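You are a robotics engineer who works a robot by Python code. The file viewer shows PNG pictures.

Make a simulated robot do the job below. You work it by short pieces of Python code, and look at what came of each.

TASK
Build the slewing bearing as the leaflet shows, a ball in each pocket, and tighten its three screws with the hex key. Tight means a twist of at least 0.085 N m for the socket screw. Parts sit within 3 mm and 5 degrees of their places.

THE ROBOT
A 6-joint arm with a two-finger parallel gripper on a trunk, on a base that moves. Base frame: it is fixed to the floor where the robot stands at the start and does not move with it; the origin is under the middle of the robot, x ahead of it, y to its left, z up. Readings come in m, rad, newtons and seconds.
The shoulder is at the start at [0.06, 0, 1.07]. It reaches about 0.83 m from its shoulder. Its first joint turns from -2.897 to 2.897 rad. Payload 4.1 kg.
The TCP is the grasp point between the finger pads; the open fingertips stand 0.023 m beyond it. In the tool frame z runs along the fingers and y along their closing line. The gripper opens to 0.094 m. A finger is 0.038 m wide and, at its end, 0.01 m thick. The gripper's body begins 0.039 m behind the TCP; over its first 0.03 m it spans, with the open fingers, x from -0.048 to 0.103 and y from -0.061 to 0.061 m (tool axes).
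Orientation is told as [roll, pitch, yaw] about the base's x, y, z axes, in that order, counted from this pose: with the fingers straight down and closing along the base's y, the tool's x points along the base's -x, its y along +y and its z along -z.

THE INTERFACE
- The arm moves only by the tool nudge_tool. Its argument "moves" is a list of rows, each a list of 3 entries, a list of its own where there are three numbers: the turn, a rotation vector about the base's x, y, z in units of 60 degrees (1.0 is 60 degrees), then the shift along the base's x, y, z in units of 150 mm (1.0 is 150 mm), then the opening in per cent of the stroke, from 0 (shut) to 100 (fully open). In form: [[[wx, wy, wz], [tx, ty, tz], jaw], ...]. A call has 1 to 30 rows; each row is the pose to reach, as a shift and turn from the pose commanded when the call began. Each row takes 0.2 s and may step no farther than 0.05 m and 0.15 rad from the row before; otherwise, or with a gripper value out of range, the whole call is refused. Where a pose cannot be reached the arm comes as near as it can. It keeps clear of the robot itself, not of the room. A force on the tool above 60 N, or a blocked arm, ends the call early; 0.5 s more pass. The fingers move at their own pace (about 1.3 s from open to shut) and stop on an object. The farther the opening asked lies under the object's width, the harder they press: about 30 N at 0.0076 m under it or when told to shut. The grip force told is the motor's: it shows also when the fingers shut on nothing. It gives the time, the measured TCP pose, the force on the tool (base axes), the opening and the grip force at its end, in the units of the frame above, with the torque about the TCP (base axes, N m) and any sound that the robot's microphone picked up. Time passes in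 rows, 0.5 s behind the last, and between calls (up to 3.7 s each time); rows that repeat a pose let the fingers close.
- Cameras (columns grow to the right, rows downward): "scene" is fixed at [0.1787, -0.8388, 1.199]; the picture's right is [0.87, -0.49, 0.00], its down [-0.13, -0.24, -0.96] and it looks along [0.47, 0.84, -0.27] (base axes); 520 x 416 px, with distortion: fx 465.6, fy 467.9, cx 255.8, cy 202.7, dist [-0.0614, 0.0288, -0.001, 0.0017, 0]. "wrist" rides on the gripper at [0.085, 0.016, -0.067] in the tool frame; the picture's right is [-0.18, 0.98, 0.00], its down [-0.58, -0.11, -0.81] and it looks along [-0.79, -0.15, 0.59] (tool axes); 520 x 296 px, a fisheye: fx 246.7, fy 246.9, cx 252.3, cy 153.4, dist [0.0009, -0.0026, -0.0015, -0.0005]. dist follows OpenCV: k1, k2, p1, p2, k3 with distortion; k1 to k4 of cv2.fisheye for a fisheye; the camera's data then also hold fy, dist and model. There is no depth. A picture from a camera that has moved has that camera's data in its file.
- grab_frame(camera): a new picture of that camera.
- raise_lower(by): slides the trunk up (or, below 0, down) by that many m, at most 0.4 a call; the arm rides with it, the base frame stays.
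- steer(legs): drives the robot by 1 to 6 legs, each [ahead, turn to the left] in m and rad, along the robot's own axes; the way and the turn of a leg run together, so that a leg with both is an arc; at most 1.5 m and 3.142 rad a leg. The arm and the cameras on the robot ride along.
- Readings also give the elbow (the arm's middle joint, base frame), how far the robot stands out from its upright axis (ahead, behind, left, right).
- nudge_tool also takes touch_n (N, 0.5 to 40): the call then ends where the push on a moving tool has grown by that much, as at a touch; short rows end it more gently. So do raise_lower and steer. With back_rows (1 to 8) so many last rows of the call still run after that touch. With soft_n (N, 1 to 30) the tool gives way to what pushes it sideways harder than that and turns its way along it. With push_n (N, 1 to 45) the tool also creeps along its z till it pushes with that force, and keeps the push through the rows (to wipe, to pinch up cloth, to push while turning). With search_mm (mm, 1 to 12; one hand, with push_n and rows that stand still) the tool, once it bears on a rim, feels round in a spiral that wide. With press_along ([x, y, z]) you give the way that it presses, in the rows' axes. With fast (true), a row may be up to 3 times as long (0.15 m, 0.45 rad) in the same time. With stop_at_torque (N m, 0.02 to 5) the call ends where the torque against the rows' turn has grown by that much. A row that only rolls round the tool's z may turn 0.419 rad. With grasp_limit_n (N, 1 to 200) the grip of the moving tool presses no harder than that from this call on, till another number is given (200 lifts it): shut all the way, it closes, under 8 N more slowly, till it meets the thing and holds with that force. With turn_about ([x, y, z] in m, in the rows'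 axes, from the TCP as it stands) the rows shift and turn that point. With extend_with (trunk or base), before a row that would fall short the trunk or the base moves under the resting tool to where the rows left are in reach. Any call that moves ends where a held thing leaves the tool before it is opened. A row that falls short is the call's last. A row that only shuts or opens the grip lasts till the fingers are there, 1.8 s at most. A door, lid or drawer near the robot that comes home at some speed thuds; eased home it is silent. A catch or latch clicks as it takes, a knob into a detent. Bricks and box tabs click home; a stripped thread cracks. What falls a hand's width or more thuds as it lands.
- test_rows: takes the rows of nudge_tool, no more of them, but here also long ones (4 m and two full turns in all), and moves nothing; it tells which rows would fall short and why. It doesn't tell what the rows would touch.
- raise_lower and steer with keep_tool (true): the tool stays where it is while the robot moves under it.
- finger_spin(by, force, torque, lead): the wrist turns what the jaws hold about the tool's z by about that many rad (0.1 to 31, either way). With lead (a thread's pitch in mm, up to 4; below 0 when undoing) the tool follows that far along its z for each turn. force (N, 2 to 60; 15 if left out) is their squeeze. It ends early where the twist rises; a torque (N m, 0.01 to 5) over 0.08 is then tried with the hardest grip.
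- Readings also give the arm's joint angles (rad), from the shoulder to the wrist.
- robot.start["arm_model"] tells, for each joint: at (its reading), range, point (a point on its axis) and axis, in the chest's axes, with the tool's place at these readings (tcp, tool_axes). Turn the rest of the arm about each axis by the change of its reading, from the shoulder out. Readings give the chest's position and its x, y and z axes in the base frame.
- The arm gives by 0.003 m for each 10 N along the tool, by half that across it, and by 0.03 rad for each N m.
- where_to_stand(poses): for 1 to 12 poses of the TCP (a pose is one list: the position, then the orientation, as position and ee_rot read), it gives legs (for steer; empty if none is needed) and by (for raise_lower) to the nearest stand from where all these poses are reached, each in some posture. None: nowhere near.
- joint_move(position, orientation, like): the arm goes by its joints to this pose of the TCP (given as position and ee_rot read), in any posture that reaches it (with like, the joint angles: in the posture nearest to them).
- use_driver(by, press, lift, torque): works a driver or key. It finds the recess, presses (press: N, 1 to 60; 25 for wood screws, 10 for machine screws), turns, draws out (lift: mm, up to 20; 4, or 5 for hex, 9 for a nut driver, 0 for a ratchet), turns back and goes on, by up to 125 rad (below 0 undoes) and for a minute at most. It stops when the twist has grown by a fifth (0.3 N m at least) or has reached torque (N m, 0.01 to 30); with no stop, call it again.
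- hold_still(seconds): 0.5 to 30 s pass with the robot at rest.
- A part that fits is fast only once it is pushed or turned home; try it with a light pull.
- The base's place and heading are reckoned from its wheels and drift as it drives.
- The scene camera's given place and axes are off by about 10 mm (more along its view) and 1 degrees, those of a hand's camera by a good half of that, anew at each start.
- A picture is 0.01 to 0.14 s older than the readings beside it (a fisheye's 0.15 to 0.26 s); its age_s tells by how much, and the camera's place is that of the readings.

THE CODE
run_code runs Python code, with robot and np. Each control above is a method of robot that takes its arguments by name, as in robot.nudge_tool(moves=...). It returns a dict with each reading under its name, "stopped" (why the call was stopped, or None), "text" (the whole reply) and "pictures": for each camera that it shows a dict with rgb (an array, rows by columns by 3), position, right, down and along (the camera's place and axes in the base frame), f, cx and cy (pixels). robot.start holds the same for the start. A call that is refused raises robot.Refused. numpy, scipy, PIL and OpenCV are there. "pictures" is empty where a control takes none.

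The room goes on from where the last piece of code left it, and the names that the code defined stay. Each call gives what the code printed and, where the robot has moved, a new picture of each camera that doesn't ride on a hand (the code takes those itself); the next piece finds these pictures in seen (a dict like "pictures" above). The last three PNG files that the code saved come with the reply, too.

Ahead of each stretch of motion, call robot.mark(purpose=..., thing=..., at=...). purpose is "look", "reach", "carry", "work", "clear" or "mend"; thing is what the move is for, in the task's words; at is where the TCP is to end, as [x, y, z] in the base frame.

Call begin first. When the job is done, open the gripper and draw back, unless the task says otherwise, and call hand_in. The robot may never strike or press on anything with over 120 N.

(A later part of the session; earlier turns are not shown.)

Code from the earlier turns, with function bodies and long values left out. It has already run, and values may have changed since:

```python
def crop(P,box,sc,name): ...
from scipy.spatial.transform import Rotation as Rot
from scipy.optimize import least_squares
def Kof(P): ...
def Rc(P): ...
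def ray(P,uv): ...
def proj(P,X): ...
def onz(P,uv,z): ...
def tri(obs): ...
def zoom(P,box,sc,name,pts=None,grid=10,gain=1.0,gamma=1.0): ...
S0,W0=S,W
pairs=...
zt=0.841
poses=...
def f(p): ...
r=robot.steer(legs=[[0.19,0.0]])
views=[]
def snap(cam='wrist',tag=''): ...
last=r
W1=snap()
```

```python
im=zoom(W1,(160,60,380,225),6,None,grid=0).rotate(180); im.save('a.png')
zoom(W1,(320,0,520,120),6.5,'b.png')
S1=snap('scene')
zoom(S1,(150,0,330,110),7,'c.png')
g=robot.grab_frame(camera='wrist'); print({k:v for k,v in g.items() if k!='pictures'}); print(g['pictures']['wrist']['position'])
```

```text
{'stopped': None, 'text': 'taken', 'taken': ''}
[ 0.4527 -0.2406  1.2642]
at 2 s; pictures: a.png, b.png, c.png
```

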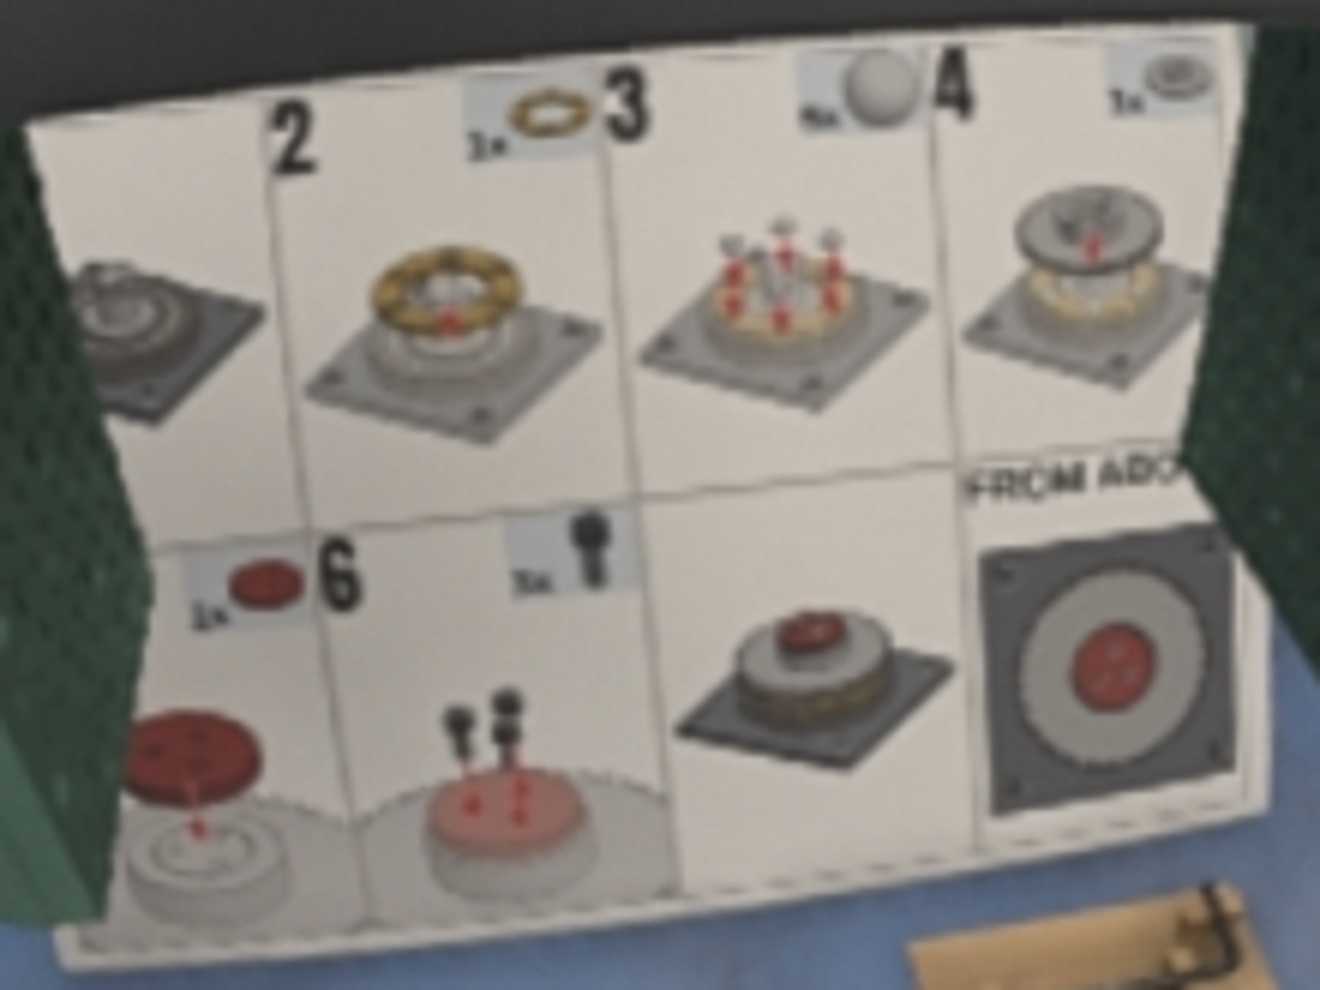

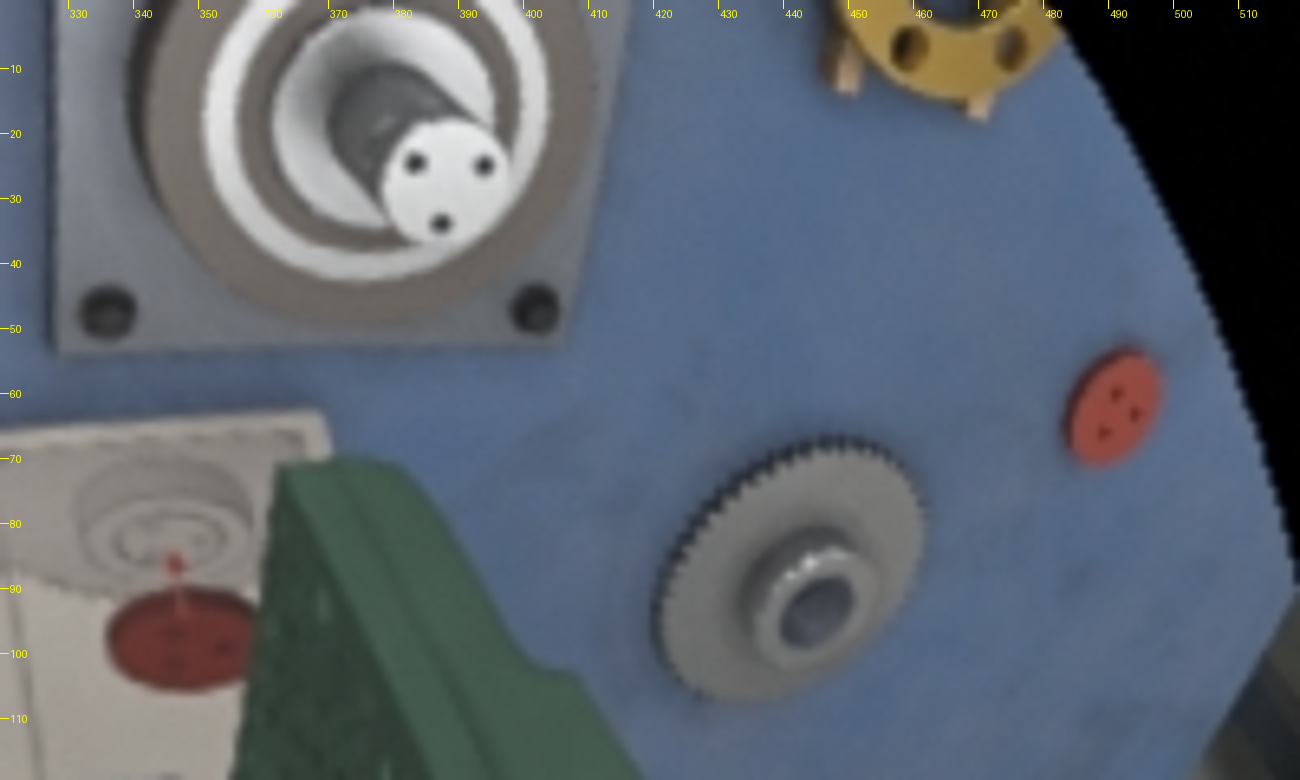

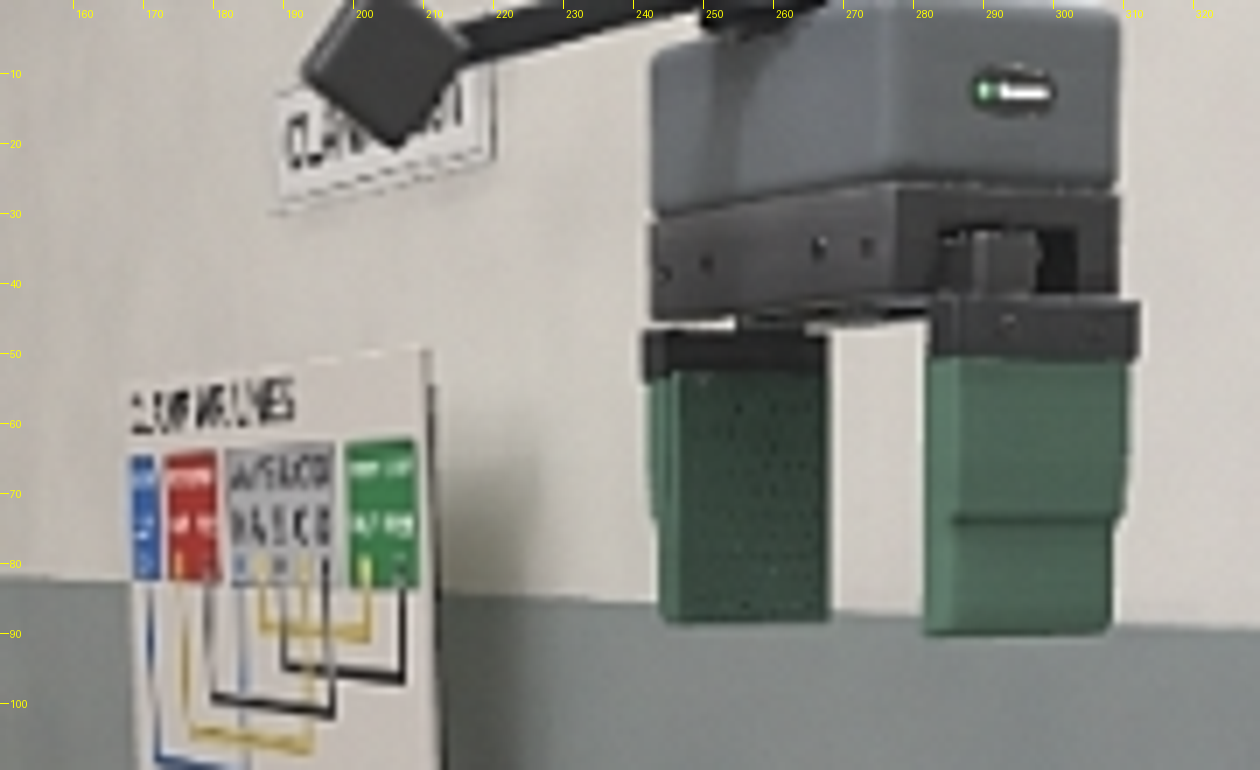

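```python
R0=np.diag([-1.,1,-1])
def Rof(e): return Rot.from_euler('xyz',e).as_matrix()@R0
def eof(R): return Rot.from_matrix(R@R0.T).as_euler('xyz')
def rv(v): return Rot.from_rotvec(v).as_matrix()
obs={k:[('S',a),(0,b)] for k,(a,b) in pairs.items()}
add={'plate_br':(328,54),'bolt_br':(336,47.8),'cap':(491.3,62.3),'tray_br':(140,21.5),'key_long':(219,53.5),'key_short':(177.5,76.5),'key_bend':(174,63.5)}
for k,v in add.items(): obs[k].append((1,v))
obs['post']=[('S',(260.6,216.8)),(1,(388.2,27.4))]
obs['boss']=[('S',(260.6,234.3)),(1,(378.5,18))]
obs['gearhub']=[('S',(282.3,201.3)),(1,(445.3,93.7))]
obs['leaf_l']=[('S',(306,238)),(1,(369,63))]
obs['leaf_r']=[('S',(474,324)),(0,(200.5,144)),(1,(168,89.5))]
names=list(obs)
def adj(P,d):
    Q=dict(P); R=Rc(P); Q['position']=P['position']+R@d[:3]; R=R@rv(d[3:6]); Q['right'],Q['down'],Q['along']=R.T; return Q
def cams(p):
    c={'S':adj(S0,p[:6]),0:adj(views[0],p[6:12]),1:adj(views[1],p[6:12])}
    c[0]['position']=c[0]['position']+np.r_[p[12:14],0]
    return c
X0=np.array([tri([({'S':S0,0:views[0],1:views[1]}[c],uv) for c,uv in obs[k]])[0] for k in names])
groups=[['plate_fr','plate_fl','plate_br'],['bolt_fr','bolt_fl','bolt_br'],['b1','b2','b3','b4','b5','b6'],['s1','s2','s3'],['tray_fl','tray_fr','tray_br','tray_bl'],['key_long','key_short','key_bend'],['leaf_l','leaf_r']]
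def f(p):
    c=cams(p); X=p[14:].reshape(-1,3); e=[]
    for i,k in enumerate(names):
        for cc,uv in obs[k]: e+=list((proj(c[cc],X[i])-uv)/0.4)
    for g in groups:
        z=X[[names.index(k) for k in g],2]; e+=list((z-z.mean())/0.0005)
    e+=list(p[:3]/0.008)+list(p[3:6]/0.012)+list(p[6:9]/0.004)+list(p[9:12]/0.007)+list(p[12:14]/0.003)
    return np.array(e)
r_=least_squares(f,np.r_[np.zeros(14),X0.ravel()]); print(r_.cost,r_.x[:14])
X=dict(zip(names,r_.x[14:].reshape(-1,3)))
for k in names: print(k,X[k])
Sc=cams(r_.x)['S']
```

```text
17.37154125472437 [-0.0014  0.0021 -0.0005  0.0092 -0.0067 -0.0013  0.0001  0.0006  0.0001 -0.0004 -0.0016  0.004   0.0007 -0.002 ]
plate_fr [ 0.5369 -0.1413  0.8644]
plate_fl [0.5401 0.0277 0.8643]
plate_br [ 0.7061 -0.1429  0.864 ]
bolt_fr [ 0.5507 -0.1278  0.8721]
bolt_fl [0.5538 0.0114 0.8721]
bolt_br [ 0.6889 -0.1296  0.8722]
cap [0.7278 0.3154 0.8602]
cage [0.5472 0.1459 0.8705]
b1 [ 0.5084 -0.2571  0.8686]
b2 [ 0.5074 -0.2973  0.8687]
b3 [ 0.5068 -0.3374  0.8685]
b4 [ 0.5486 -0.258   0.8688]
b5 [ 0.5474 -0.2979  0.8688]
b6 [ 0.5463 -0.3384  0.8685]
s1 [ 0.5257 -0.3832  0.8702]
s2 [ 0.5247 -0.4132  0.8701]
s3 [ 0.5242 -0.4433  0.8703]
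tray_fl [ 0.4848 -0.2111  0.861 ]
tray_fr [ 0.4795 -0.4626  0.861 ]
tray_br [ 0.5686 -0.4645  0.8613]
tray_bl [ 0.5738 -0.2126  0.8617]
key_long [ 0.6706 -0.3428  0.8701]
key_short [ 0.7015 -0.4372  0.8704]
key_bend [ 0.6702 -0.4336  0.8701]
post [ 0.6233 -0.0561  0.9231]
boss [ 0.6231 -0.0574  0.8864]
gearhub [0.8176 0.1684 0.8774]
leaf_l [ 0.7383 -0.0535  0.8579]
leaf_r [ 0.7352 -0.4767  0.8583]
at 2 s; pictures: none, as the robot has not moved
```

```python
from scipy.interpolate import PchipInterpolator
cmd={'p':np.array([0.5368,-0.2567,1.1974]),'R':Rof([0,0,0.005]),'jaw':100.}
def J(w): return float(np.clip(w/0.094*100,0,100))
def plan(wps,v=0.045,w=0.14,nmin=2,ease=True):
    # wps: list of (p,R,jaw); None keeps the earlier value
    P=[cmd['p']];Rs=[cmd['R']];Jw=[cmd['jaw']]
    for wp in wps:
        p,R,j=(list(wp)+[None,None])[:3]
        P.append(P[-1] if p is None else np.array(p,float)); Rs.append(Rs[-1] if R is None else R); Jw.append(Jw[-1] if j is None else j)
    P=np.array(P); dr=[Rot.from_matrix(Rs[i+1]@Rs[i].T).as_rotvec() for i in range(len(P)-1)]
    L=np.array([max(np.linalg.norm(P[i+1]-P[i])/v,np.linalg.norm(dr[i])/w,1e-3) for i in range(len(P)-1)])
    s=np.r_[0,np.cumsum(L)]; sp=PchipInterpolator(s,P) if len(P)>2 else (lambda t:P[0]+(P[1]-P[0])*t/s[-1])
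    def at(t):
        i=min(np.searchsorted(s,t,side='right')-1,len(L)-1); u=(t-s[i])/L[i]
        return np.array(sp(t)),rv(dr[i]*u)@Rs[i],Jw[i]+(Jw[i+1]-Jw[i])*u
    n=max(nmin,int(np.ceil(s[-1])))
    while True:
        k=np.arange(n)+.5
        vel=np.minimum(1,np.minimum((k+.3)/2.0,(n-k+.1)/2.5)) if ease else np.ones(n)
        ts=np.cumsum(vel)/vel.sum()*s[-1]
        out=[at(min(t,s[-1])) for t in ts]
        pp=[cmd['p']]+[o[0] for o in out]; rr=[cmd['R']]+[o[1] for o in out]
        if max(np.linalg.norm(pp[i+1]-pp[i]) for i in range(n))<=v*1.05 and max(Rot.from_matrix(rr[i+1]@rr[i].T).magnitude() for i in range(n))<=w*1.05: return out
        n+=1
def rows_of(poses):
    return [[[float(x) for x in Rot.from_matrix(R@cmd['R'].T).as_rotvec()/(np.pi/3)],[float(x) for x in (p-cmd['p'])/0.15],float(j)] for p,R,j in poses]
def show(r):
    print('t',r.get('time_s'),'stop',r['stopped'],'pos',r['position'],'rot',r['ee_rot'],'F',r['wrist_force'],'T',r['ft_torque'],'open',r['opening'],'gf',r['gripper_force'])
    known=('stopped','text','time_s','position','ee_rot','wrist_force','ft_torque','opening','gripper_force','elbow','trunk travel left (down, up)','robot x, y, heading','stands out','chest position','chest axes','pictures')
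    print('   ',{k:v for k,v in r.items() if k not in known},'cmd',cmd['p'],eof(cmd['R']))
log=[]
def run(poses,quiet=False,**kw):
    global last
    while poses:
        part,poses=poses[:30],poses[30:]
        r=robot.nudge_tool(moves=rows_of(part),**kw); last=r
        if r['stopped'] or any(k in kw for k in('push_n','soft_n','search_mm')):
            cmd.update(p=np.array(r['position']),R=Rof(r['ee_rot']),jaw=part[-1][2]); poses=[]
        else: cmd.update(p=part[-1][0],R=part[-1][1],jaw=part[-1][2])
        log.append((dict(cmd),{k:v for k,v in r.items() if k!='pictures'}))
    if not quiet: show(r)
    return r
def go(*wps,v=0.045,w=0.14,nmin=2,ease=True,tail=(),**kw):
    ps=plan(wps,v,w,nmin,ease)
    for j in tail: ps.append((ps[-1][0],ps[-1][1],j))
    return run(ps,**kw)
def test(*wps,**kw):
    ps=plan(wps,**kw); st=int(np.ceil(len(ps)/30)); ps=ps[::-1][::st][::-1]
    print(robot.test_rows(moves=rows_of(ps))['text'])
test(([0.545,0.08,1.0],Rof([0,0,0]),70))
robot.mark(purpose='reach',thing='cage',at=[0.545,0.08,1.0])
r=go(([0.545,0.08,1.0],Rof([0,0,0]),100))
print(r['pictures'].keys())
W2=snap(); print(W2['position'])
zoom(W2,(0,0,520,296),2.5,'a.png',grid=20)
```

```text
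every row is in reach
t 4.4 stop None pos [0.5461, 0.0798, 1.0002] rot [0.0, 0.0, 0.006] F [0.0, 0.5, -0.6] T [0.03, -0.01, 0.0] open 0.094 gf 0.0
    {'joint angles': [-0.258, -0.01, 0.0, 2.339, -0.002, 0.813, 0.258], "joints allow a turn about the tool's z of": [2.618, -3.142]} cmd [0.545 0.08  1.   ] [0. 0. 0.]
dict_keys([])
[0.4595 0.0949 1.0667]
at 4 s; pictures: scene, a.png
```

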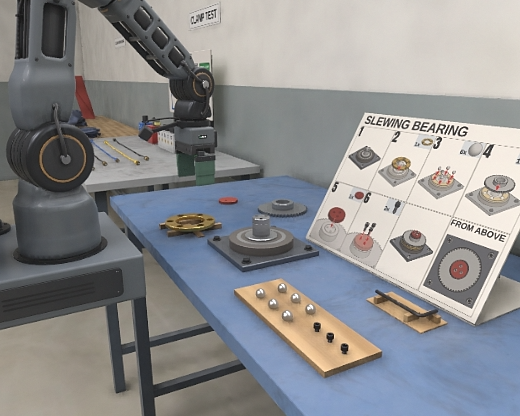

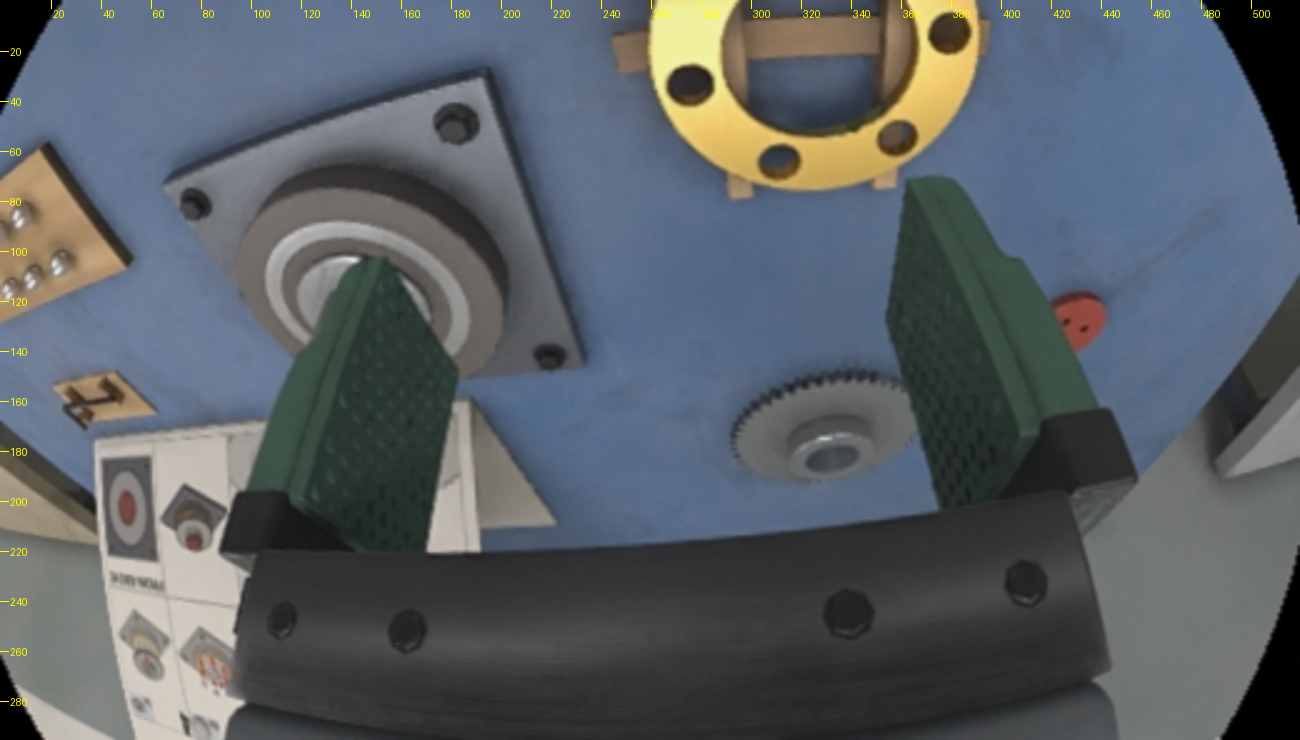

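```python
AM=robot.start['arm_model']
def fk(q,chest=np.zeros(3),Rch=np.eye(3)):
    T=np.eye(4)
    for i in range(7):
        a=np.array(AM['axis'][i],float)
        if not a.any(): continue
        a/=np.linalg.norm(a); R=rv(a*(q[i]-AM['at'][i])); M=np.eye(4); M[:3,:3]=R; M[:3,3]=np.array(AM['point'][i])-R@AM['point'][i]; T=T@M
    return chest+Rch@(T[:3,:3]@AM['tcp']+T[:3,3]), Rch@T[:3,:3]@np.array(AM['tool_axes']).T
print(last['text'])
p,R=fk(last['joint angles'],np.array(last['chest position']),np.array(last['chest axes']).T); print(p,eof(R))
Rtc=np.array([[-0.18,0.98,0],[-0.58,-0.11,-0.81],[-0.79,-0.15,0.59]]).T
for P in views:
    print(Rof(P['rot']).T@Rc(P), Rof(P['rot']).T@(P['position']-P['tcp']))
zoom(W2,(235,0,405,90),7.5,'a.png')
zoom(W2,(60,20,240,160),7,'b.png')
```

```text
time_s: 4.4
position: [0.5461, 0.0798, 1.0002]
ee_rot: [0.0, 0.0, 0.006]
wrist_force: [0.0, 0.5, -0.6]
ft_torque: [0.03, -0.01, 0.0]
opening: 0.094
gripper_force: 0.0
joint angles: [-0.258, -0.01, 0.0, 2.339, -0.002, 0.813, 0.258]
elbow: [0.2871, 0.0083, 1.3811]
joints allow a turn about the tool's z of: [2.618, -3.142]
trunk travel left (down, up): [-0.5, 0.09]
robot x, y, heading: [0.1924, 0.0004, 0.007]
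stands out: [0.405, 0.255, 0.272, 0.268]
chest position: [0.1919, 0.0005, 1.0695]
chest axes: [[1.0, 0.005, 0.0], [-0.005, 1.0, -0.0001], [0.0, 0.0001, 1.0]]
[0.544  0.0792 0.9997] [-0.0017  0.0001  0.0064]
[[-0.1823 -0.5822 -0.7924]
 [ 0.9832 -0.1069 -0.1477]
 [ 0.0013 -0.806   0.5919]] [ 0.0834  0.0154 -0.0675]
[[-0.1858 -0.5814 -0.7922]
 [ 0.9826 -0.1085 -0.1508]
 [ 0.0017 -0.8064  0.5914]] [ 0.0847  0.0167 -0.0666]
[[-0.186  -0.58   -0.7931]
 [ 0.9825 -0.1081 -0.1514]
 [ 0.0021 -0.8074  0.59  ]] [ 0.0865  0.0156 -0.0665]
at 4 s; pictures: a.png, b.png
```

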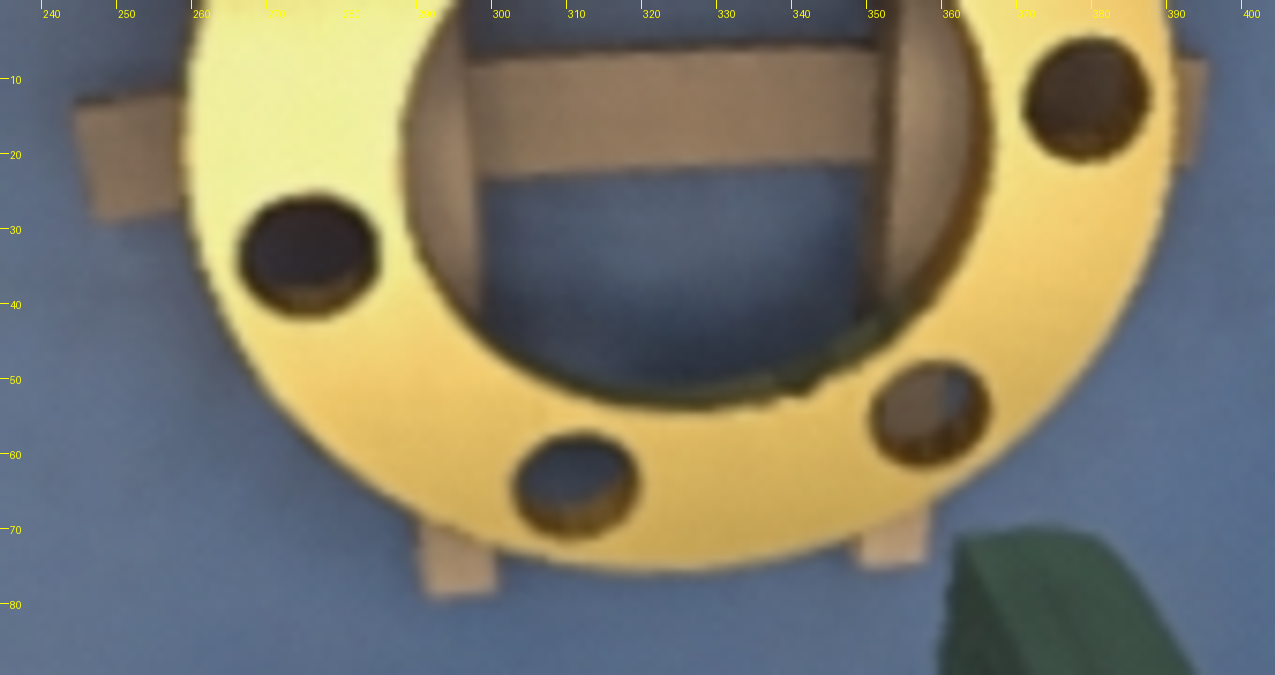

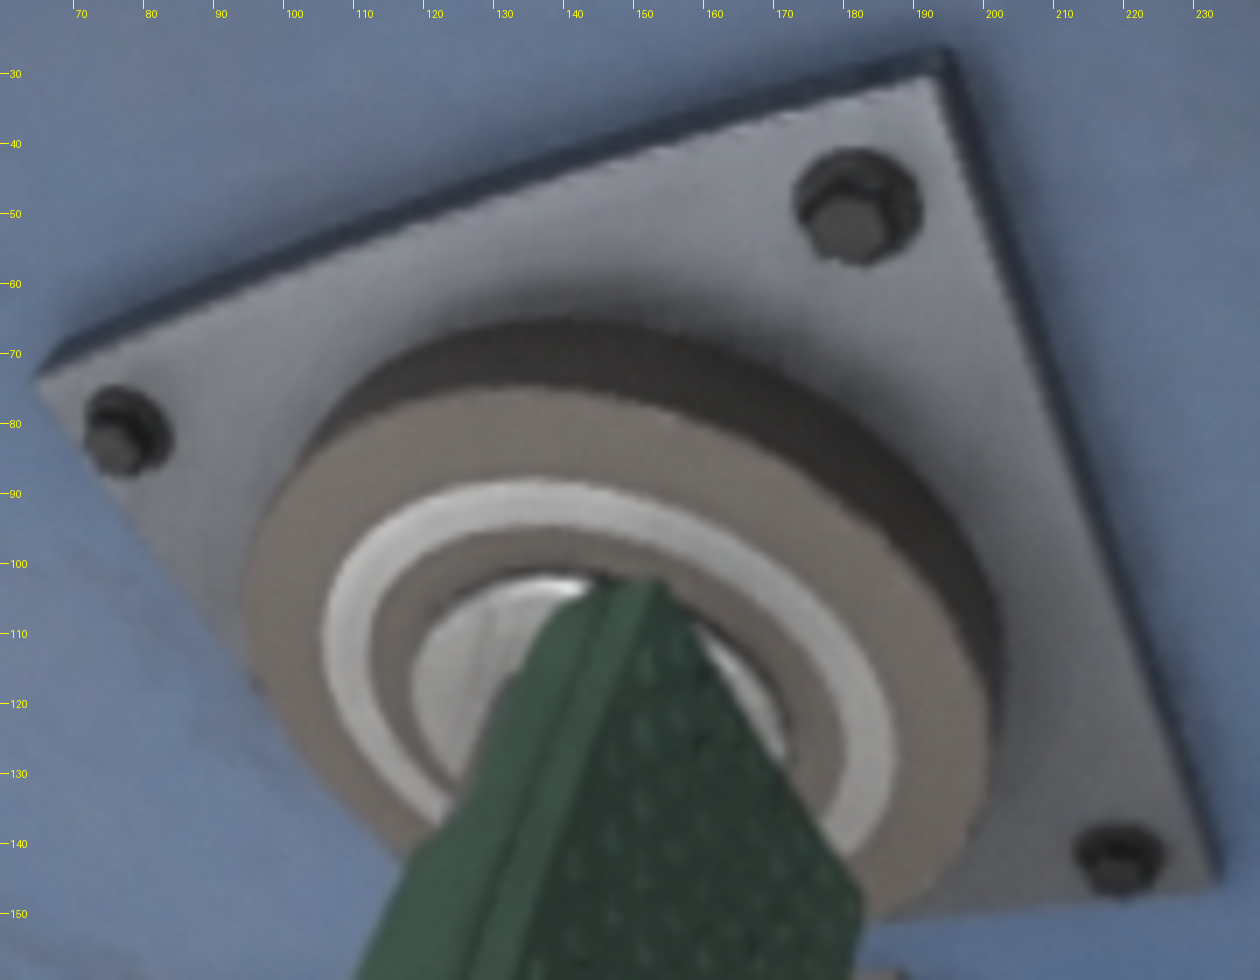

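```python
from scipy.ndimage import map_coordinates, gaussian_filter
add={'plate_fl':(193.3,30.8),'plate_fr':(65,73.5),'tray_bl':(52,105.3),'tray_fl':(17,57.8),'gearhub':(331.8,182.5),'leaf_l':(188,159.3),'leaf_r':(37,176),'b1':(7.3,85.5),'b4':(23.8,104.8)}
for k,v in add.items(): obs[k].append((2,v))
obs['h1']=[(0,(433.5,69.3)),(2,(275.7,33.7)),('S',(199.3,224.6))]
obs['h2']=[(0,(438.8,81.8)),(1,(459.3,6.7)),(2,(311.3,64.3)),('S',(209.3,219))]
obs['h3']=[(0,(453.8,79.5)),(1,(475,7)),(2,(358.5,54.7)),('S',(199.3,214.3))]
obs['h4']=[(0,(464.2,65)),(2,(379.3,12.9)),('S',(179.8,215.2))]
obs['plate_bl']=[(1,(406.3,52.6)),(2,(232.6,146.3))]
groups=[['plate_fr','plate_fl','plate_br','plate_bl'],['bolt_fr','bolt_fl','bolt_br'],['b1','b2','b3','b4','b5','b6'],['s1','s2','s3'],['tray_fl','tray_fr','tray_br','tray_bl'],['key_long','key_short','key_bend'],['leaf_l','leaf_r'],['h1','h2','h3','h4']]
def BA(extra=None,verbose=True):
    global X,Sc,dW,VC,names
    names=list(obs); nv=len(views); n0=14+6*nv
    def cams(p):
        c={'S':adj(S0,p[:6])}
        for i in range(nv): c[i]=adj(adj(views[i],p[6:12]),p[14+6*i:20+6*i])
        c[0]['position']=c[0]['position']+np.r_[p[12:14],0]
        return c
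    c0=cams(np.zeros(n0)); X0=np.array([tri([(c0[c],uv) for c,uv in obs[k]])[0] for k in names])
    by={}
    for i,k in enumerate(names):
        for c,uv in obs[k]: by.setdefault(c,[]).append((i,uv))
    def f(p):
        c=cams(p); X=p[n0:].reshape(-1,3); e=[]
        for cc,l in by.items(): e+=list(((proj(c[cc],X[[i for i,_ in l]])-np.array([u for _,u in l]))/0.4).ravel())
        for g in groups:
            z=X[[names.index(k) for k in g],2]; e+=list((z-z.mean())/0.0004)
        e+=list(p[:3]/0.008)+list(p[3:6]/0.012)+list(p[6:9]/0.004)+list(p[9:12]/0.007)+list(p[12:14]/0.003)
        e+=list((p[14:n0].reshape(-1,6)/np.array([.0003]*3+[.001]*3)).ravel())
        if extra: e+=list(extra(p,dict(zip(names,X))))
        return np.array(e)
    r_=least_squares(f,np.r_[np.zeros(n0),X0.ravel()],loss='soft_l1',f_scale=2,x_scale=0.001)
    X=dict(zip(names,r_.x[n0:].reshape(-1,3))); VC=cams(r_.x); Sc=VC['S']; dW=r_.x[6:12]
    print('cost',r_.cost,'S',r_.x[:6],'W',dW,r_.x[12:14])
    for k in names:
        e=[np.linalg.norm(proj(VC[c],X[k])-uv) for c,uv in obs[k]]
        if verbose: print(k,X[k],np.round(e,1))
BA()
def circ(c,r,a): return np.c_[c[0]+r*np.cos(a),c[1]+r*np.sin(a),np.full(len(a),c[2])]
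def edges(P,uv,nrm,rng=2.5,sign=None,ch=None):
    img=P['rgb'].astype(float); t=np.arange(-rng-1,rng+1.01,0.25)
    pts=uv[:,None,:]+nrm[:,None,:]*t[None,:,None]
    prof=np.stack([map_coordinates(img[...,k],[pts[...,1],pts[...,0]],order=3,mode='nearest') for k in range(3)],-1)
    g=(prof[:,8:]-prof[:,:-8]); tt=t[4:-4]
    if ch is not None: m=g@np.array(ch,float)
    else: m=np.linalg.norm(g,axis=-1)
    i=np.clip(m.argmax(1),1,len(tt)-2); k=np.arange(len(uv))
    a,b,c=m[k,i-1],m[k,i],m[k,i+1]; d=np.clip(0.5*(a-c)/np.minimum(a-2*b+c,-1e-6),-1,1)
    ok=(m.argmax(1)==i)&(b>10)&(uv[:,0]>2)&(uv[:,1]>2)&(uv[:,0]<img.shape[1]-3)&(uv[:,1]<img.shape[0]-3)
    return uv+nrm*(tt[i]+0.25*d)[:,None],ok
def cnorm(P,c,r,a):
    uv=proj(P,circ(c,r,a)); t=proj(P,circ(c,r,a+0.01))-proj(P,circ(c,r,a-0.01)); n=np.c_[t[:,1],-t[:,0]]; n/=np.linalg.norm(n,axis=1)[:,None]
    o=proj(P,circ(c,r*1.02,a))-uv; n*=np.sign((n*o).sum(1))[:,None]
    return uv,n
def fitc(Ps,c,r,free='xyr',rng=2.5,ch=None,it=4):
    # Ps: list of (P,(a0,a1) degrees)
    p=np.r_[c,r].astype(float); idx=['xyzr'.index(k) for k in free]
    for _ in range(it):
        D=[]
        for P,ar in Ps:
            a=np.radians(np.arange(ar[0],ar[1],4.)); uv,n=cnorm(P,p[:3],p[3],a); e,ok=edges(P,uv,n,rng,ch=ch); D.append((P,a[ok],e[ok],n[ok]))
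        def f(x):
            q=p.copy(); q[idx]=x
            return np.concatenate([((proj(P,circ(q[:3],q[3],a))-e)*n).sum(1) for P,a,e,n in D if len(a)])
        s=least_squares(f,p[idx],loss='cauchy',f_scale=0.3,x_scale=0.001); p[idx]=s.x; rng=max(1.5,rng*0.8)
    return p,np.median(np.abs(s.fun)),len(s.fun)
V=VC
zc=X['h1'][2]
print('cage out',fitc([(V[2],(-110,110))],[0.547,0.146,zc],0.057,rng=4))
print('cage in',fitc([(V[2],(-110,110))],[0.547,0.146,zc],0.033,rng=4,ch=[1,1,0]))
print('race out',fitc([(V[2],(70,310)),(V[1],(-90,90))],[0.622,-0.057,0.882],0.048,'xyzr',rng=4,ch=[-1,-1,-1]))
print('race in',fitc([(V[2],(70,310)),(V[1],(-90,20))],[0.622,-0.057,0.882],0.041,'xyzr',rng=3,ch=[1,1,1]))
print('boss',fitc([(V[2],(200,290)),(V[1],(-190,0))],[0.622,-0.057,0.885],0.032,'xyzr',rng=3,ch=[-1,-1,-1]))
print('post',fitc([(V[1],(0,360))],X['post'],0.0175,'xyr',rng=2,ch=[-1,-1,-1]))
```

```text
cost 37.74780997828232 S [-0.0054  0.0023 -0.0025  0.0085  0.0009  0.0021] W [ 0.0003  0.0012  0.0009  0.0013 -0.0115  0.0049] [ 0.0008 -0.0002]
plate_fr [ 0.5381 -0.1436  0.8641] [0.3 0.5 0.2]
plate_fl [0.5428 0.0248 0.8642] [0.3 0.4 0.2]
plate_br [ 0.7061 -0.1477  0.8641] [0.3 0.4 0.1]
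bolt_fr [ 0.5516 -0.1308  0.8721] [0.4 0.5]
bolt_fl [0.5555 0.0077 0.8721] [0.2 0.2]
bolt_br [ 0.6891 -0.1343  0.8721] [0.3 0.3 0.1]
cap [0.729  0.3043 0.8614] [0.2 0.1 0.2]
cage [0.5493 0.1404 0.8712] [0. 0.]
b1 [ 0.5077 -0.2602  0.8689] [0.2 0.5 0.7]
b2 [ 0.5071 -0.2997  0.8686] [0.  0.1]
b3 [ 0.5062 -0.3398  0.8685] [0.2 0.4]
b4 [ 0.5486 -0.2607  0.8687] [0.2 0.3 0. ]
b5 [ 0.547  -0.3006  0.8687] [0.1 0.1]
b6 [ 0.5456 -0.3412  0.8685] [0.2 0.2]
s1 [ 0.5247 -0.3857  0.87  ] [0.2 0.2]
s2 [ 0.5235 -0.4158  0.8699] [0.1 0.2]
s3 [ 0.5227 -0.4459  0.8701] [0.1 0.1]
tray_fl [ 0.4853 -0.2124  0.8601] [0.2 0.3 0.6]
tray_fr [ 0.478  -0.4647  0.8605] [0.2 0.4]
tray_br [ 0.5668 -0.4677  0.8608] [0.4 0.6 0.4]
tray_bl [ 0.5747 -0.2144  0.8606] [0.5 1.1 0.4]
key_long [ 0.6695 -0.3468  0.87  ] [0.3 0.1 0.3]
key_short [ 0.6998 -0.4415  0.8702] [0.2 0.4 0.4]
key_bend [ 0.6685 -0.4377  0.87  ] [0.1 0.3 0.3]
post [ 0.6243 -0.0606  0.9232] [0. 0.]
boss [ 0.6239 -0.062   0.8866] [0.2 0.2]
gearhub [0.8158 0.1562 0.8788] [0.1 0.5 0.4]
leaf_l [ 0.738  -0.0596  0.8583] [0.5 0.3 0.2]
leaf_r [ 0.7327 -0.4815  0.8587] [0.4 0.6 0.5 0.7]
h1 [0.5562 0.0955 0.8744] [0.1 0.2 0.7]
h2 [0.5925 0.124  0.8743] [0.1 0.  0.1 0.3]
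h3 [0.586  0.1698 0.8743] [0.2 0.1 0.1 0. ]
h4 [0.5429 0.1868 0.8744] [0.2 0.1 0.3]
plate_bl [0.7109 0.019  0.8645] [0.9 0.5]
cage out (array([0.5498, 0.1412, 0.8744, 0.0576]), np.float64(0.09404923787252148), 54)
cage in (array([0.5523, 0.1444, 0.8744, 0.0305]), np.float64(0.4772061737887761), 43)
race out (array([ 0.6241, -0.0617,  0.8848,  0.0503]), np.float64(0.08799783535757547), 101)
race in (array([ 0.6239, -0.0616,  0.8848,  0.0419]), np.float64(0.06447756064093811), 83)
boss (array([ 0.6236, -0.0621,  0.8881,  0.0319]), np.float64(0.1367609408231866), 60)
post (array([ 0.6249, -0.0606,  0.9232,  0.0175]), np.float64(0.21288132976418983), 80)
at 4 s; pictures: none, as the robot has not moved
```

```python
cc=[0.5498,0.1412,zc]
print('cage in',fitc([(V[2],(-100,100))],cc,0.0343,'xyr',rng=2,ch=[1,1,0]))
print('cage in bottom',fitc([(V[2],(-30,30))],[cc[0],cc[1],zc-0.005],0.0343,'z',rng=2,ch=[0,0,-1]))
for k in ['h1','h2','h3','h4']: print(k,fitc([(V[2],(0,360))],X[k],0.0075,'xyr',rng=2,ch=[1,1,0]))
a=np.radians(np.arange(0,360,8.))
pts=np.r_[proj(V[2],circ(cc,0.0343,a)),proj(V[2],circ([cc[0],cc[1],zc-0.006],0.0343,a)),proj(V[2],circ([X['h2'][0],X['h2'][1],zc-0.006],0.0077,a[::3]))]
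zoom(V[2],(280,0,390,80),11,'a.png',pts=pts,gamma=0.6)
pts=np.r_[proj(Sc,circ(cc,0.0576,a)),proj(Sc,circ([cc[0],cc[1],zc-0.006],0.0576,a)),proj(Sc,circ([0.624,-0.0617,0.8848],0.032,a)),proj(Sc,circ([0.624,-0.0617,0.8888],0.032,a)),proj(Sc,circ([0.624,-0.0617,0.9232],0.0175,a[::2]))]
zoom(Sc,(155,205,300,260),9,'b.png',pts=pts)
zoom(Sc,(155,205,300,260),9,'c.png')
```

```text
cage in (array([0.5492, 0.1411, 0.8744, 0.0345]), np.float64(0.17118800088857272), 50)
cage in bottom (array([0.5498, 0.1412, 0.8689, 0.0343]), np.float64(0.2631815435642511), 15)
h1 (array([0.5566, 0.0954, 0.8744, 0.0081]), np.float64(0.07132091116001837), 90)
h2 (array([0.5928, 0.1241, 0.8743, 0.0081]), np.float64(0.05070281866584974), 90)
h3 (array([0.5861, 0.1698, 0.8743, 0.0081]), np.float64(0.05053624548683047), 90)
h4 (array([0.5431, 0.1869, 0.8744, 0.0082]), np.float64(0.05321862088247942), 90)
at 4 s; pictures: a.png, b.png, c.png
```

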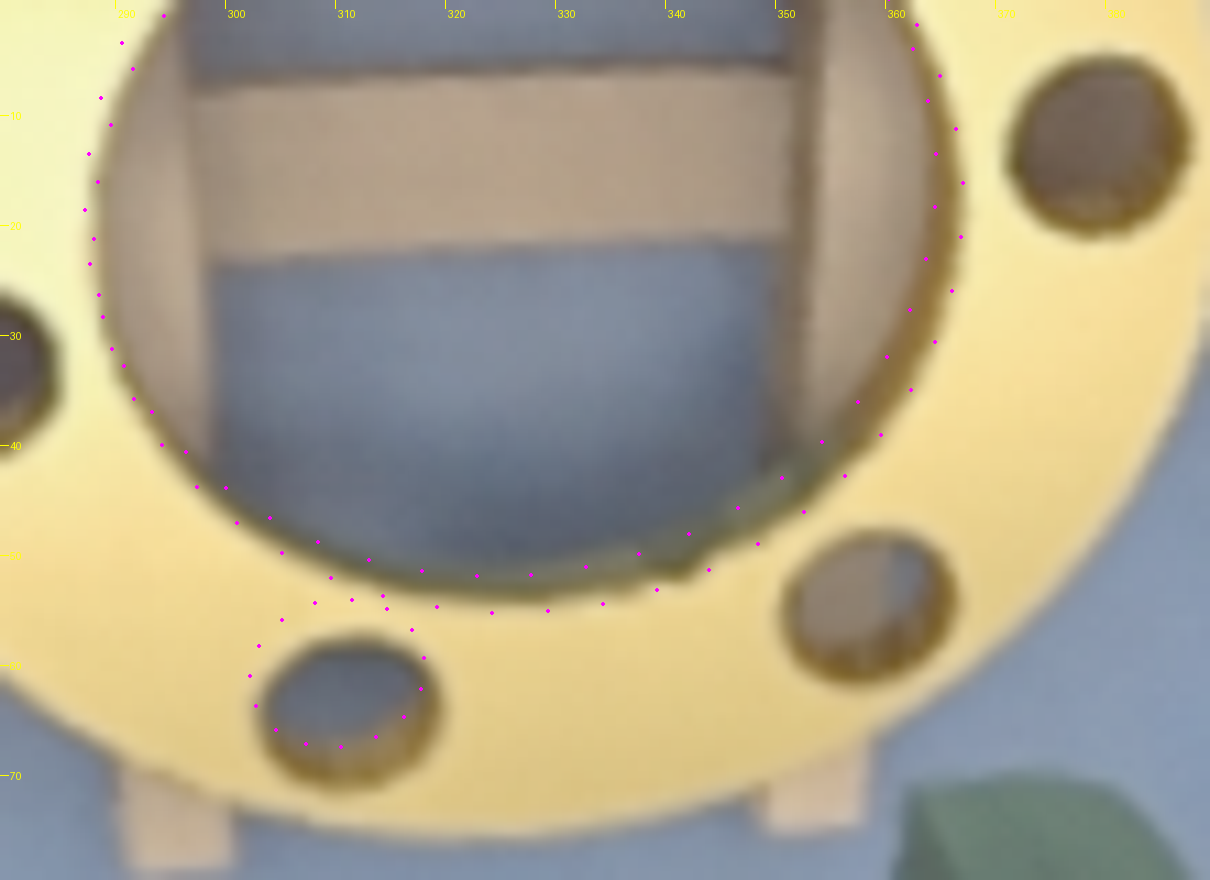

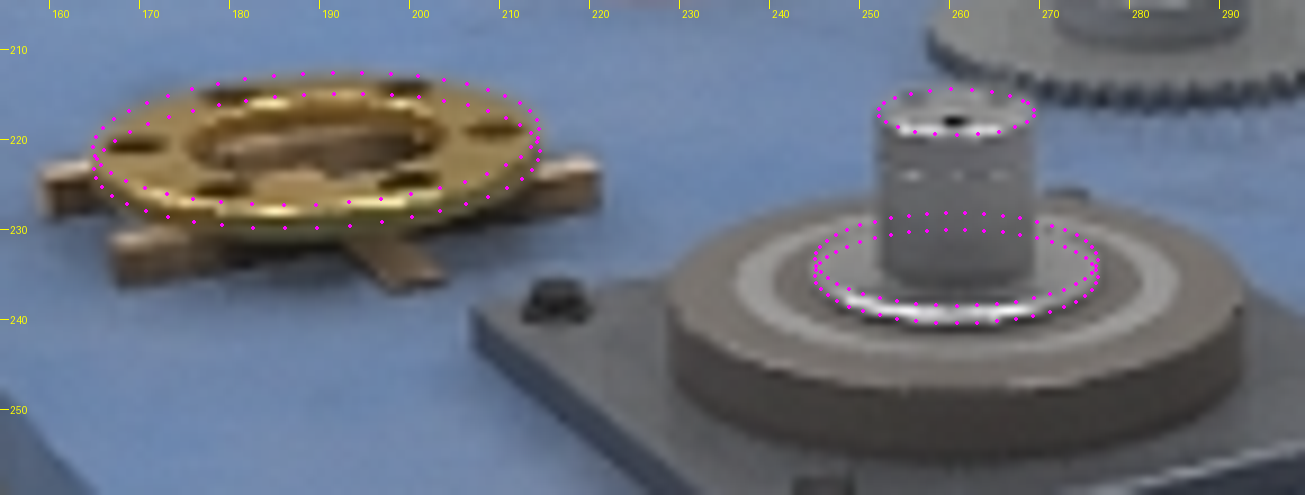

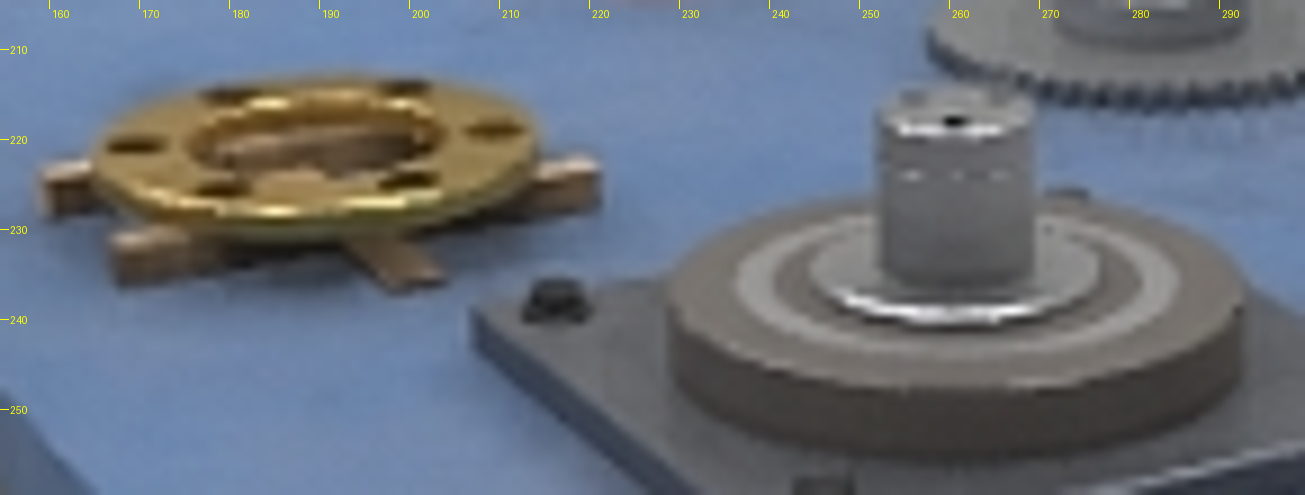

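```python
ptc=np.array([0.085,0.016,-0.067])
Rtc=np.array([[-0.1835,-0.5815,-0.7926],[0.983,-0.1075,-0.1490],[0.0012,-0.8064,0.5913]])
# nominal mount: camera x axis is level in the tool frame
al=np.array([-0.7926,-0.1492,0.5912]); al/=np.linalg.norm(al); rt=np.cross([0,0,-1.],al)*-1; rt/=np.linalg.norm(rt); rt*=np.sign(rt[1]); Rtc=np.array([rt,np.cross(al,rt),al]).T; print(Rtc)
def toolpose(P):
    R=Rc(P)@Rtc.T; return P['position']-R@ptc,R
for P in views: p,R=toolpose(P); print(p,eof(R),P['tcp'],P['rot'])
T0=dict(W2); T0['position']=ptc; T0['right'],T0['down'],T0['along']=Rtc.T
def fingerpts(o):
    L=[]
    for s in(1,-1):
        for x in np.linspace(-0.019,0.019,7): L.append([x,s*o/2,0.023])
        for z in np.linspace(-0.03,0.023,10): L+= [[0.019,s*o/2,z],[-0.019,s*o/2,z]]
        for z in np.linspace(0,0.023,5): L+= [[0.019,s*(o/2+0.01),z]]
    return np.array(L)
Tw=adj(T0,dW)
zoom(W2,(80,85,200,225),7,'a.png',pts=proj(Tw,fingerpts(0.094)),gamma=0.7)
zoom(W2,(340,60,460,210),7,'b.png',pts=proj(Tw,fingerpts(0.094)),gamma=0.7)
```

```text
[[-0.185  -0.581  -0.7926]
 [ 0.9827 -0.1094 -0.1492]
 [ 0.     -0.8065  0.5912]]
[ 0.3444 -0.2585  1.1969] [-0.0011  0.0011  0.0017] [ 0.3428 -0.2581  1.1965] [ 0.     0.    -0.001]
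[ 0.5377 -0.2563  1.1972] [-0.0017  0.0006  0.0052] [ 0.5375 -0.2568  1.1976] [0.    0.    0.006]
[0.5447 0.0792 0.9998] [-0.0024 -0.0011  0.005 ] [0.5461 0.0798 1.0002] [0.    0.    0.006]
at 4 s; pictures: a.png, b.png
```

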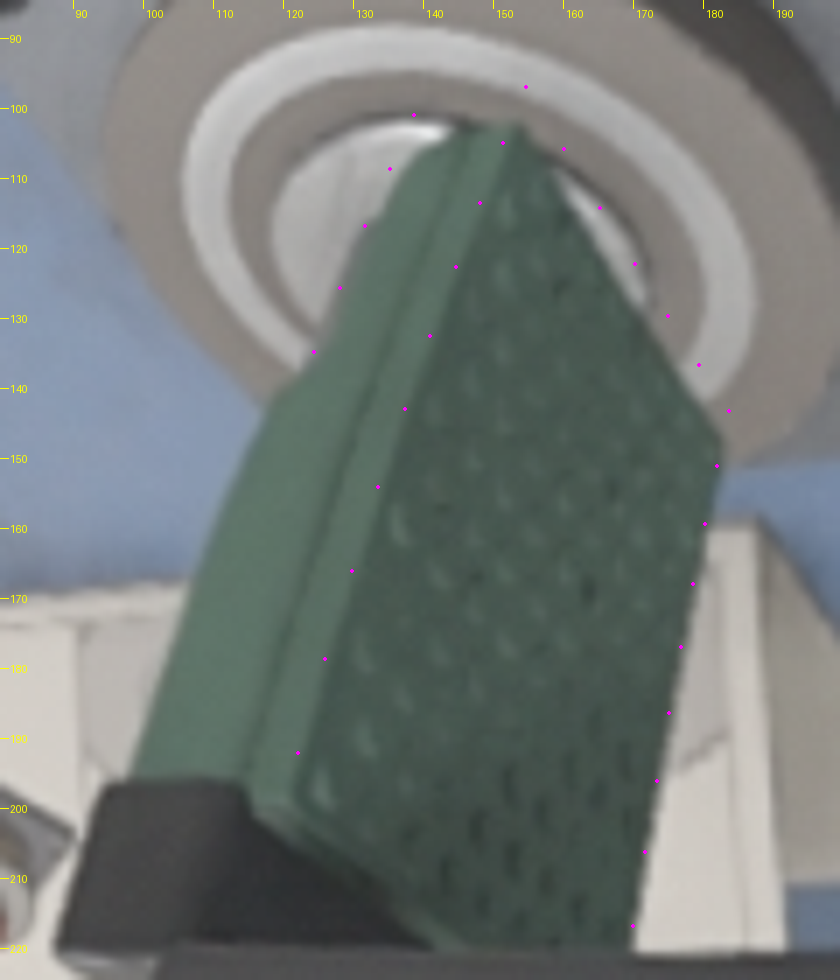

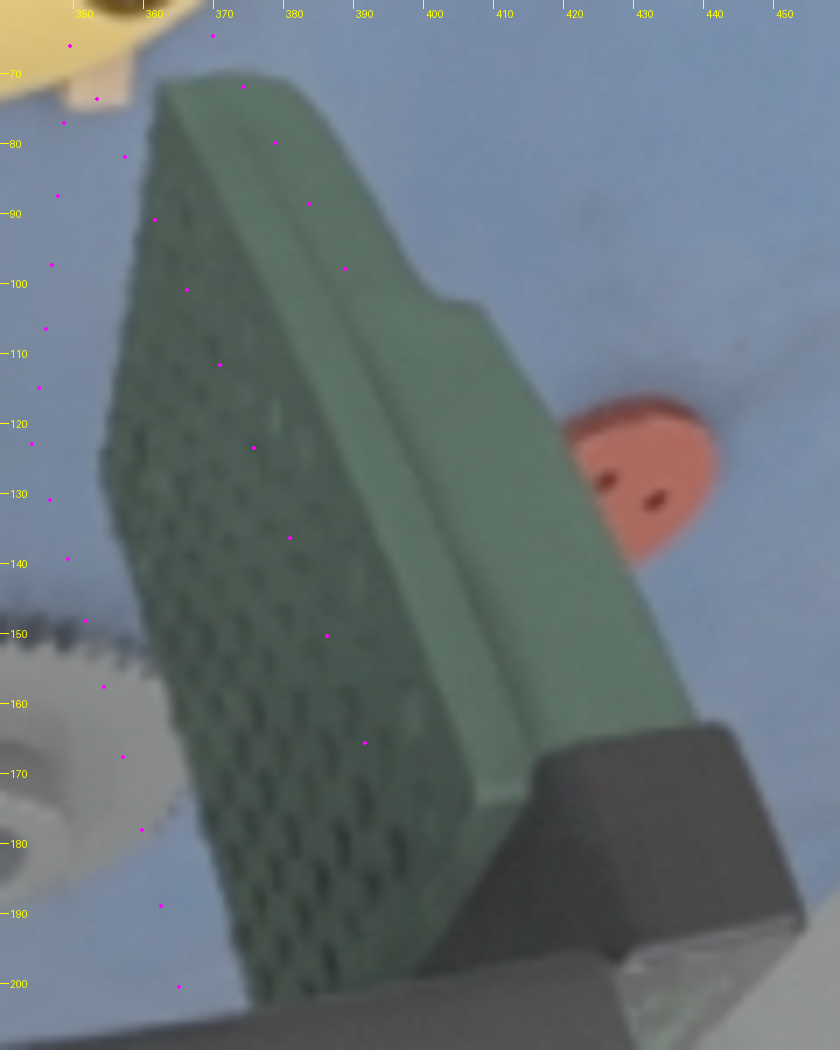

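```python
def fres(d,hw=0.019,ho=0.047,zt=0.023):
    T=adj(T0,d); e=[]
    for Xp,uv in [([hw,ho,zt],(362,70.8)),([-hw,ho,zt],(353.7,126.5)),([hw,-ho,zt],(153.5,102)),([-hw,-ho,zt],(183,148.3))]:
        e+=list(proj(T,Xp)-uv)
    for xy,uv in [([hw,ho],(408,173.5)),([hw,-ho],(120.5,199.5)),([-hw,ho],(375.5,203)),([-hw,-ho],(170,220))]:
        c=proj(T,np.c_[np.tile(xy,(200,1)),np.linspace(-0.04,0.02,200)]); i=min(198,np.linalg.norm(c-uv,axis=1).argmin()); t=c[i+1]-c[i]; t/=np.linalg.norm(t)
        e.append((c[i]-uv)@[t[1],-t[0]])
    return np.array(e)
s=least_squares(lambda d:np.r_[fres(d)/0.5,d[3:]/0.01],np.zeros(6),x_scale=0.001); print(s.x,Rtc@s.x[:3],fres(s.x))
s=least_squares(lambda d:np.r_[fres(d[:6],d[6],d[7])/0.5,d[3:6]/0.01,(d[7]-0.047)/0.0005],np.r_[np.zeros(6),0.019,0.047],x_scale=0.001); print(s.x,Rtc@s.x[:3],fres(s.x[:6],s.x[6],s.x[7]))
```

```text
[-0.0029 -0.0036  0.0084 -0.0086 -0.005   0.005 ] [-0.004  -0.0037  0.0079] [ 0.1891 -1.353  -0.5256  1.7669 -1.0073 -1.1428  0.6513  0.5081 -0.2852 -0.1048  1.1336 -1.3867]
[-0.0024 -0.0023  0.0088  0.0025 -0.0085  0.004   0.018   0.047 ] [-0.0052 -0.0035  0.0071] [-0.1174 -0.2941 -0.0101  0.6126 -0.1978 -0.1032 -0.107  -0.2676  0.0235 -0.4428 -0.1944  0.2561]
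at 4 s; pictures: none, as the robot has not moved
```

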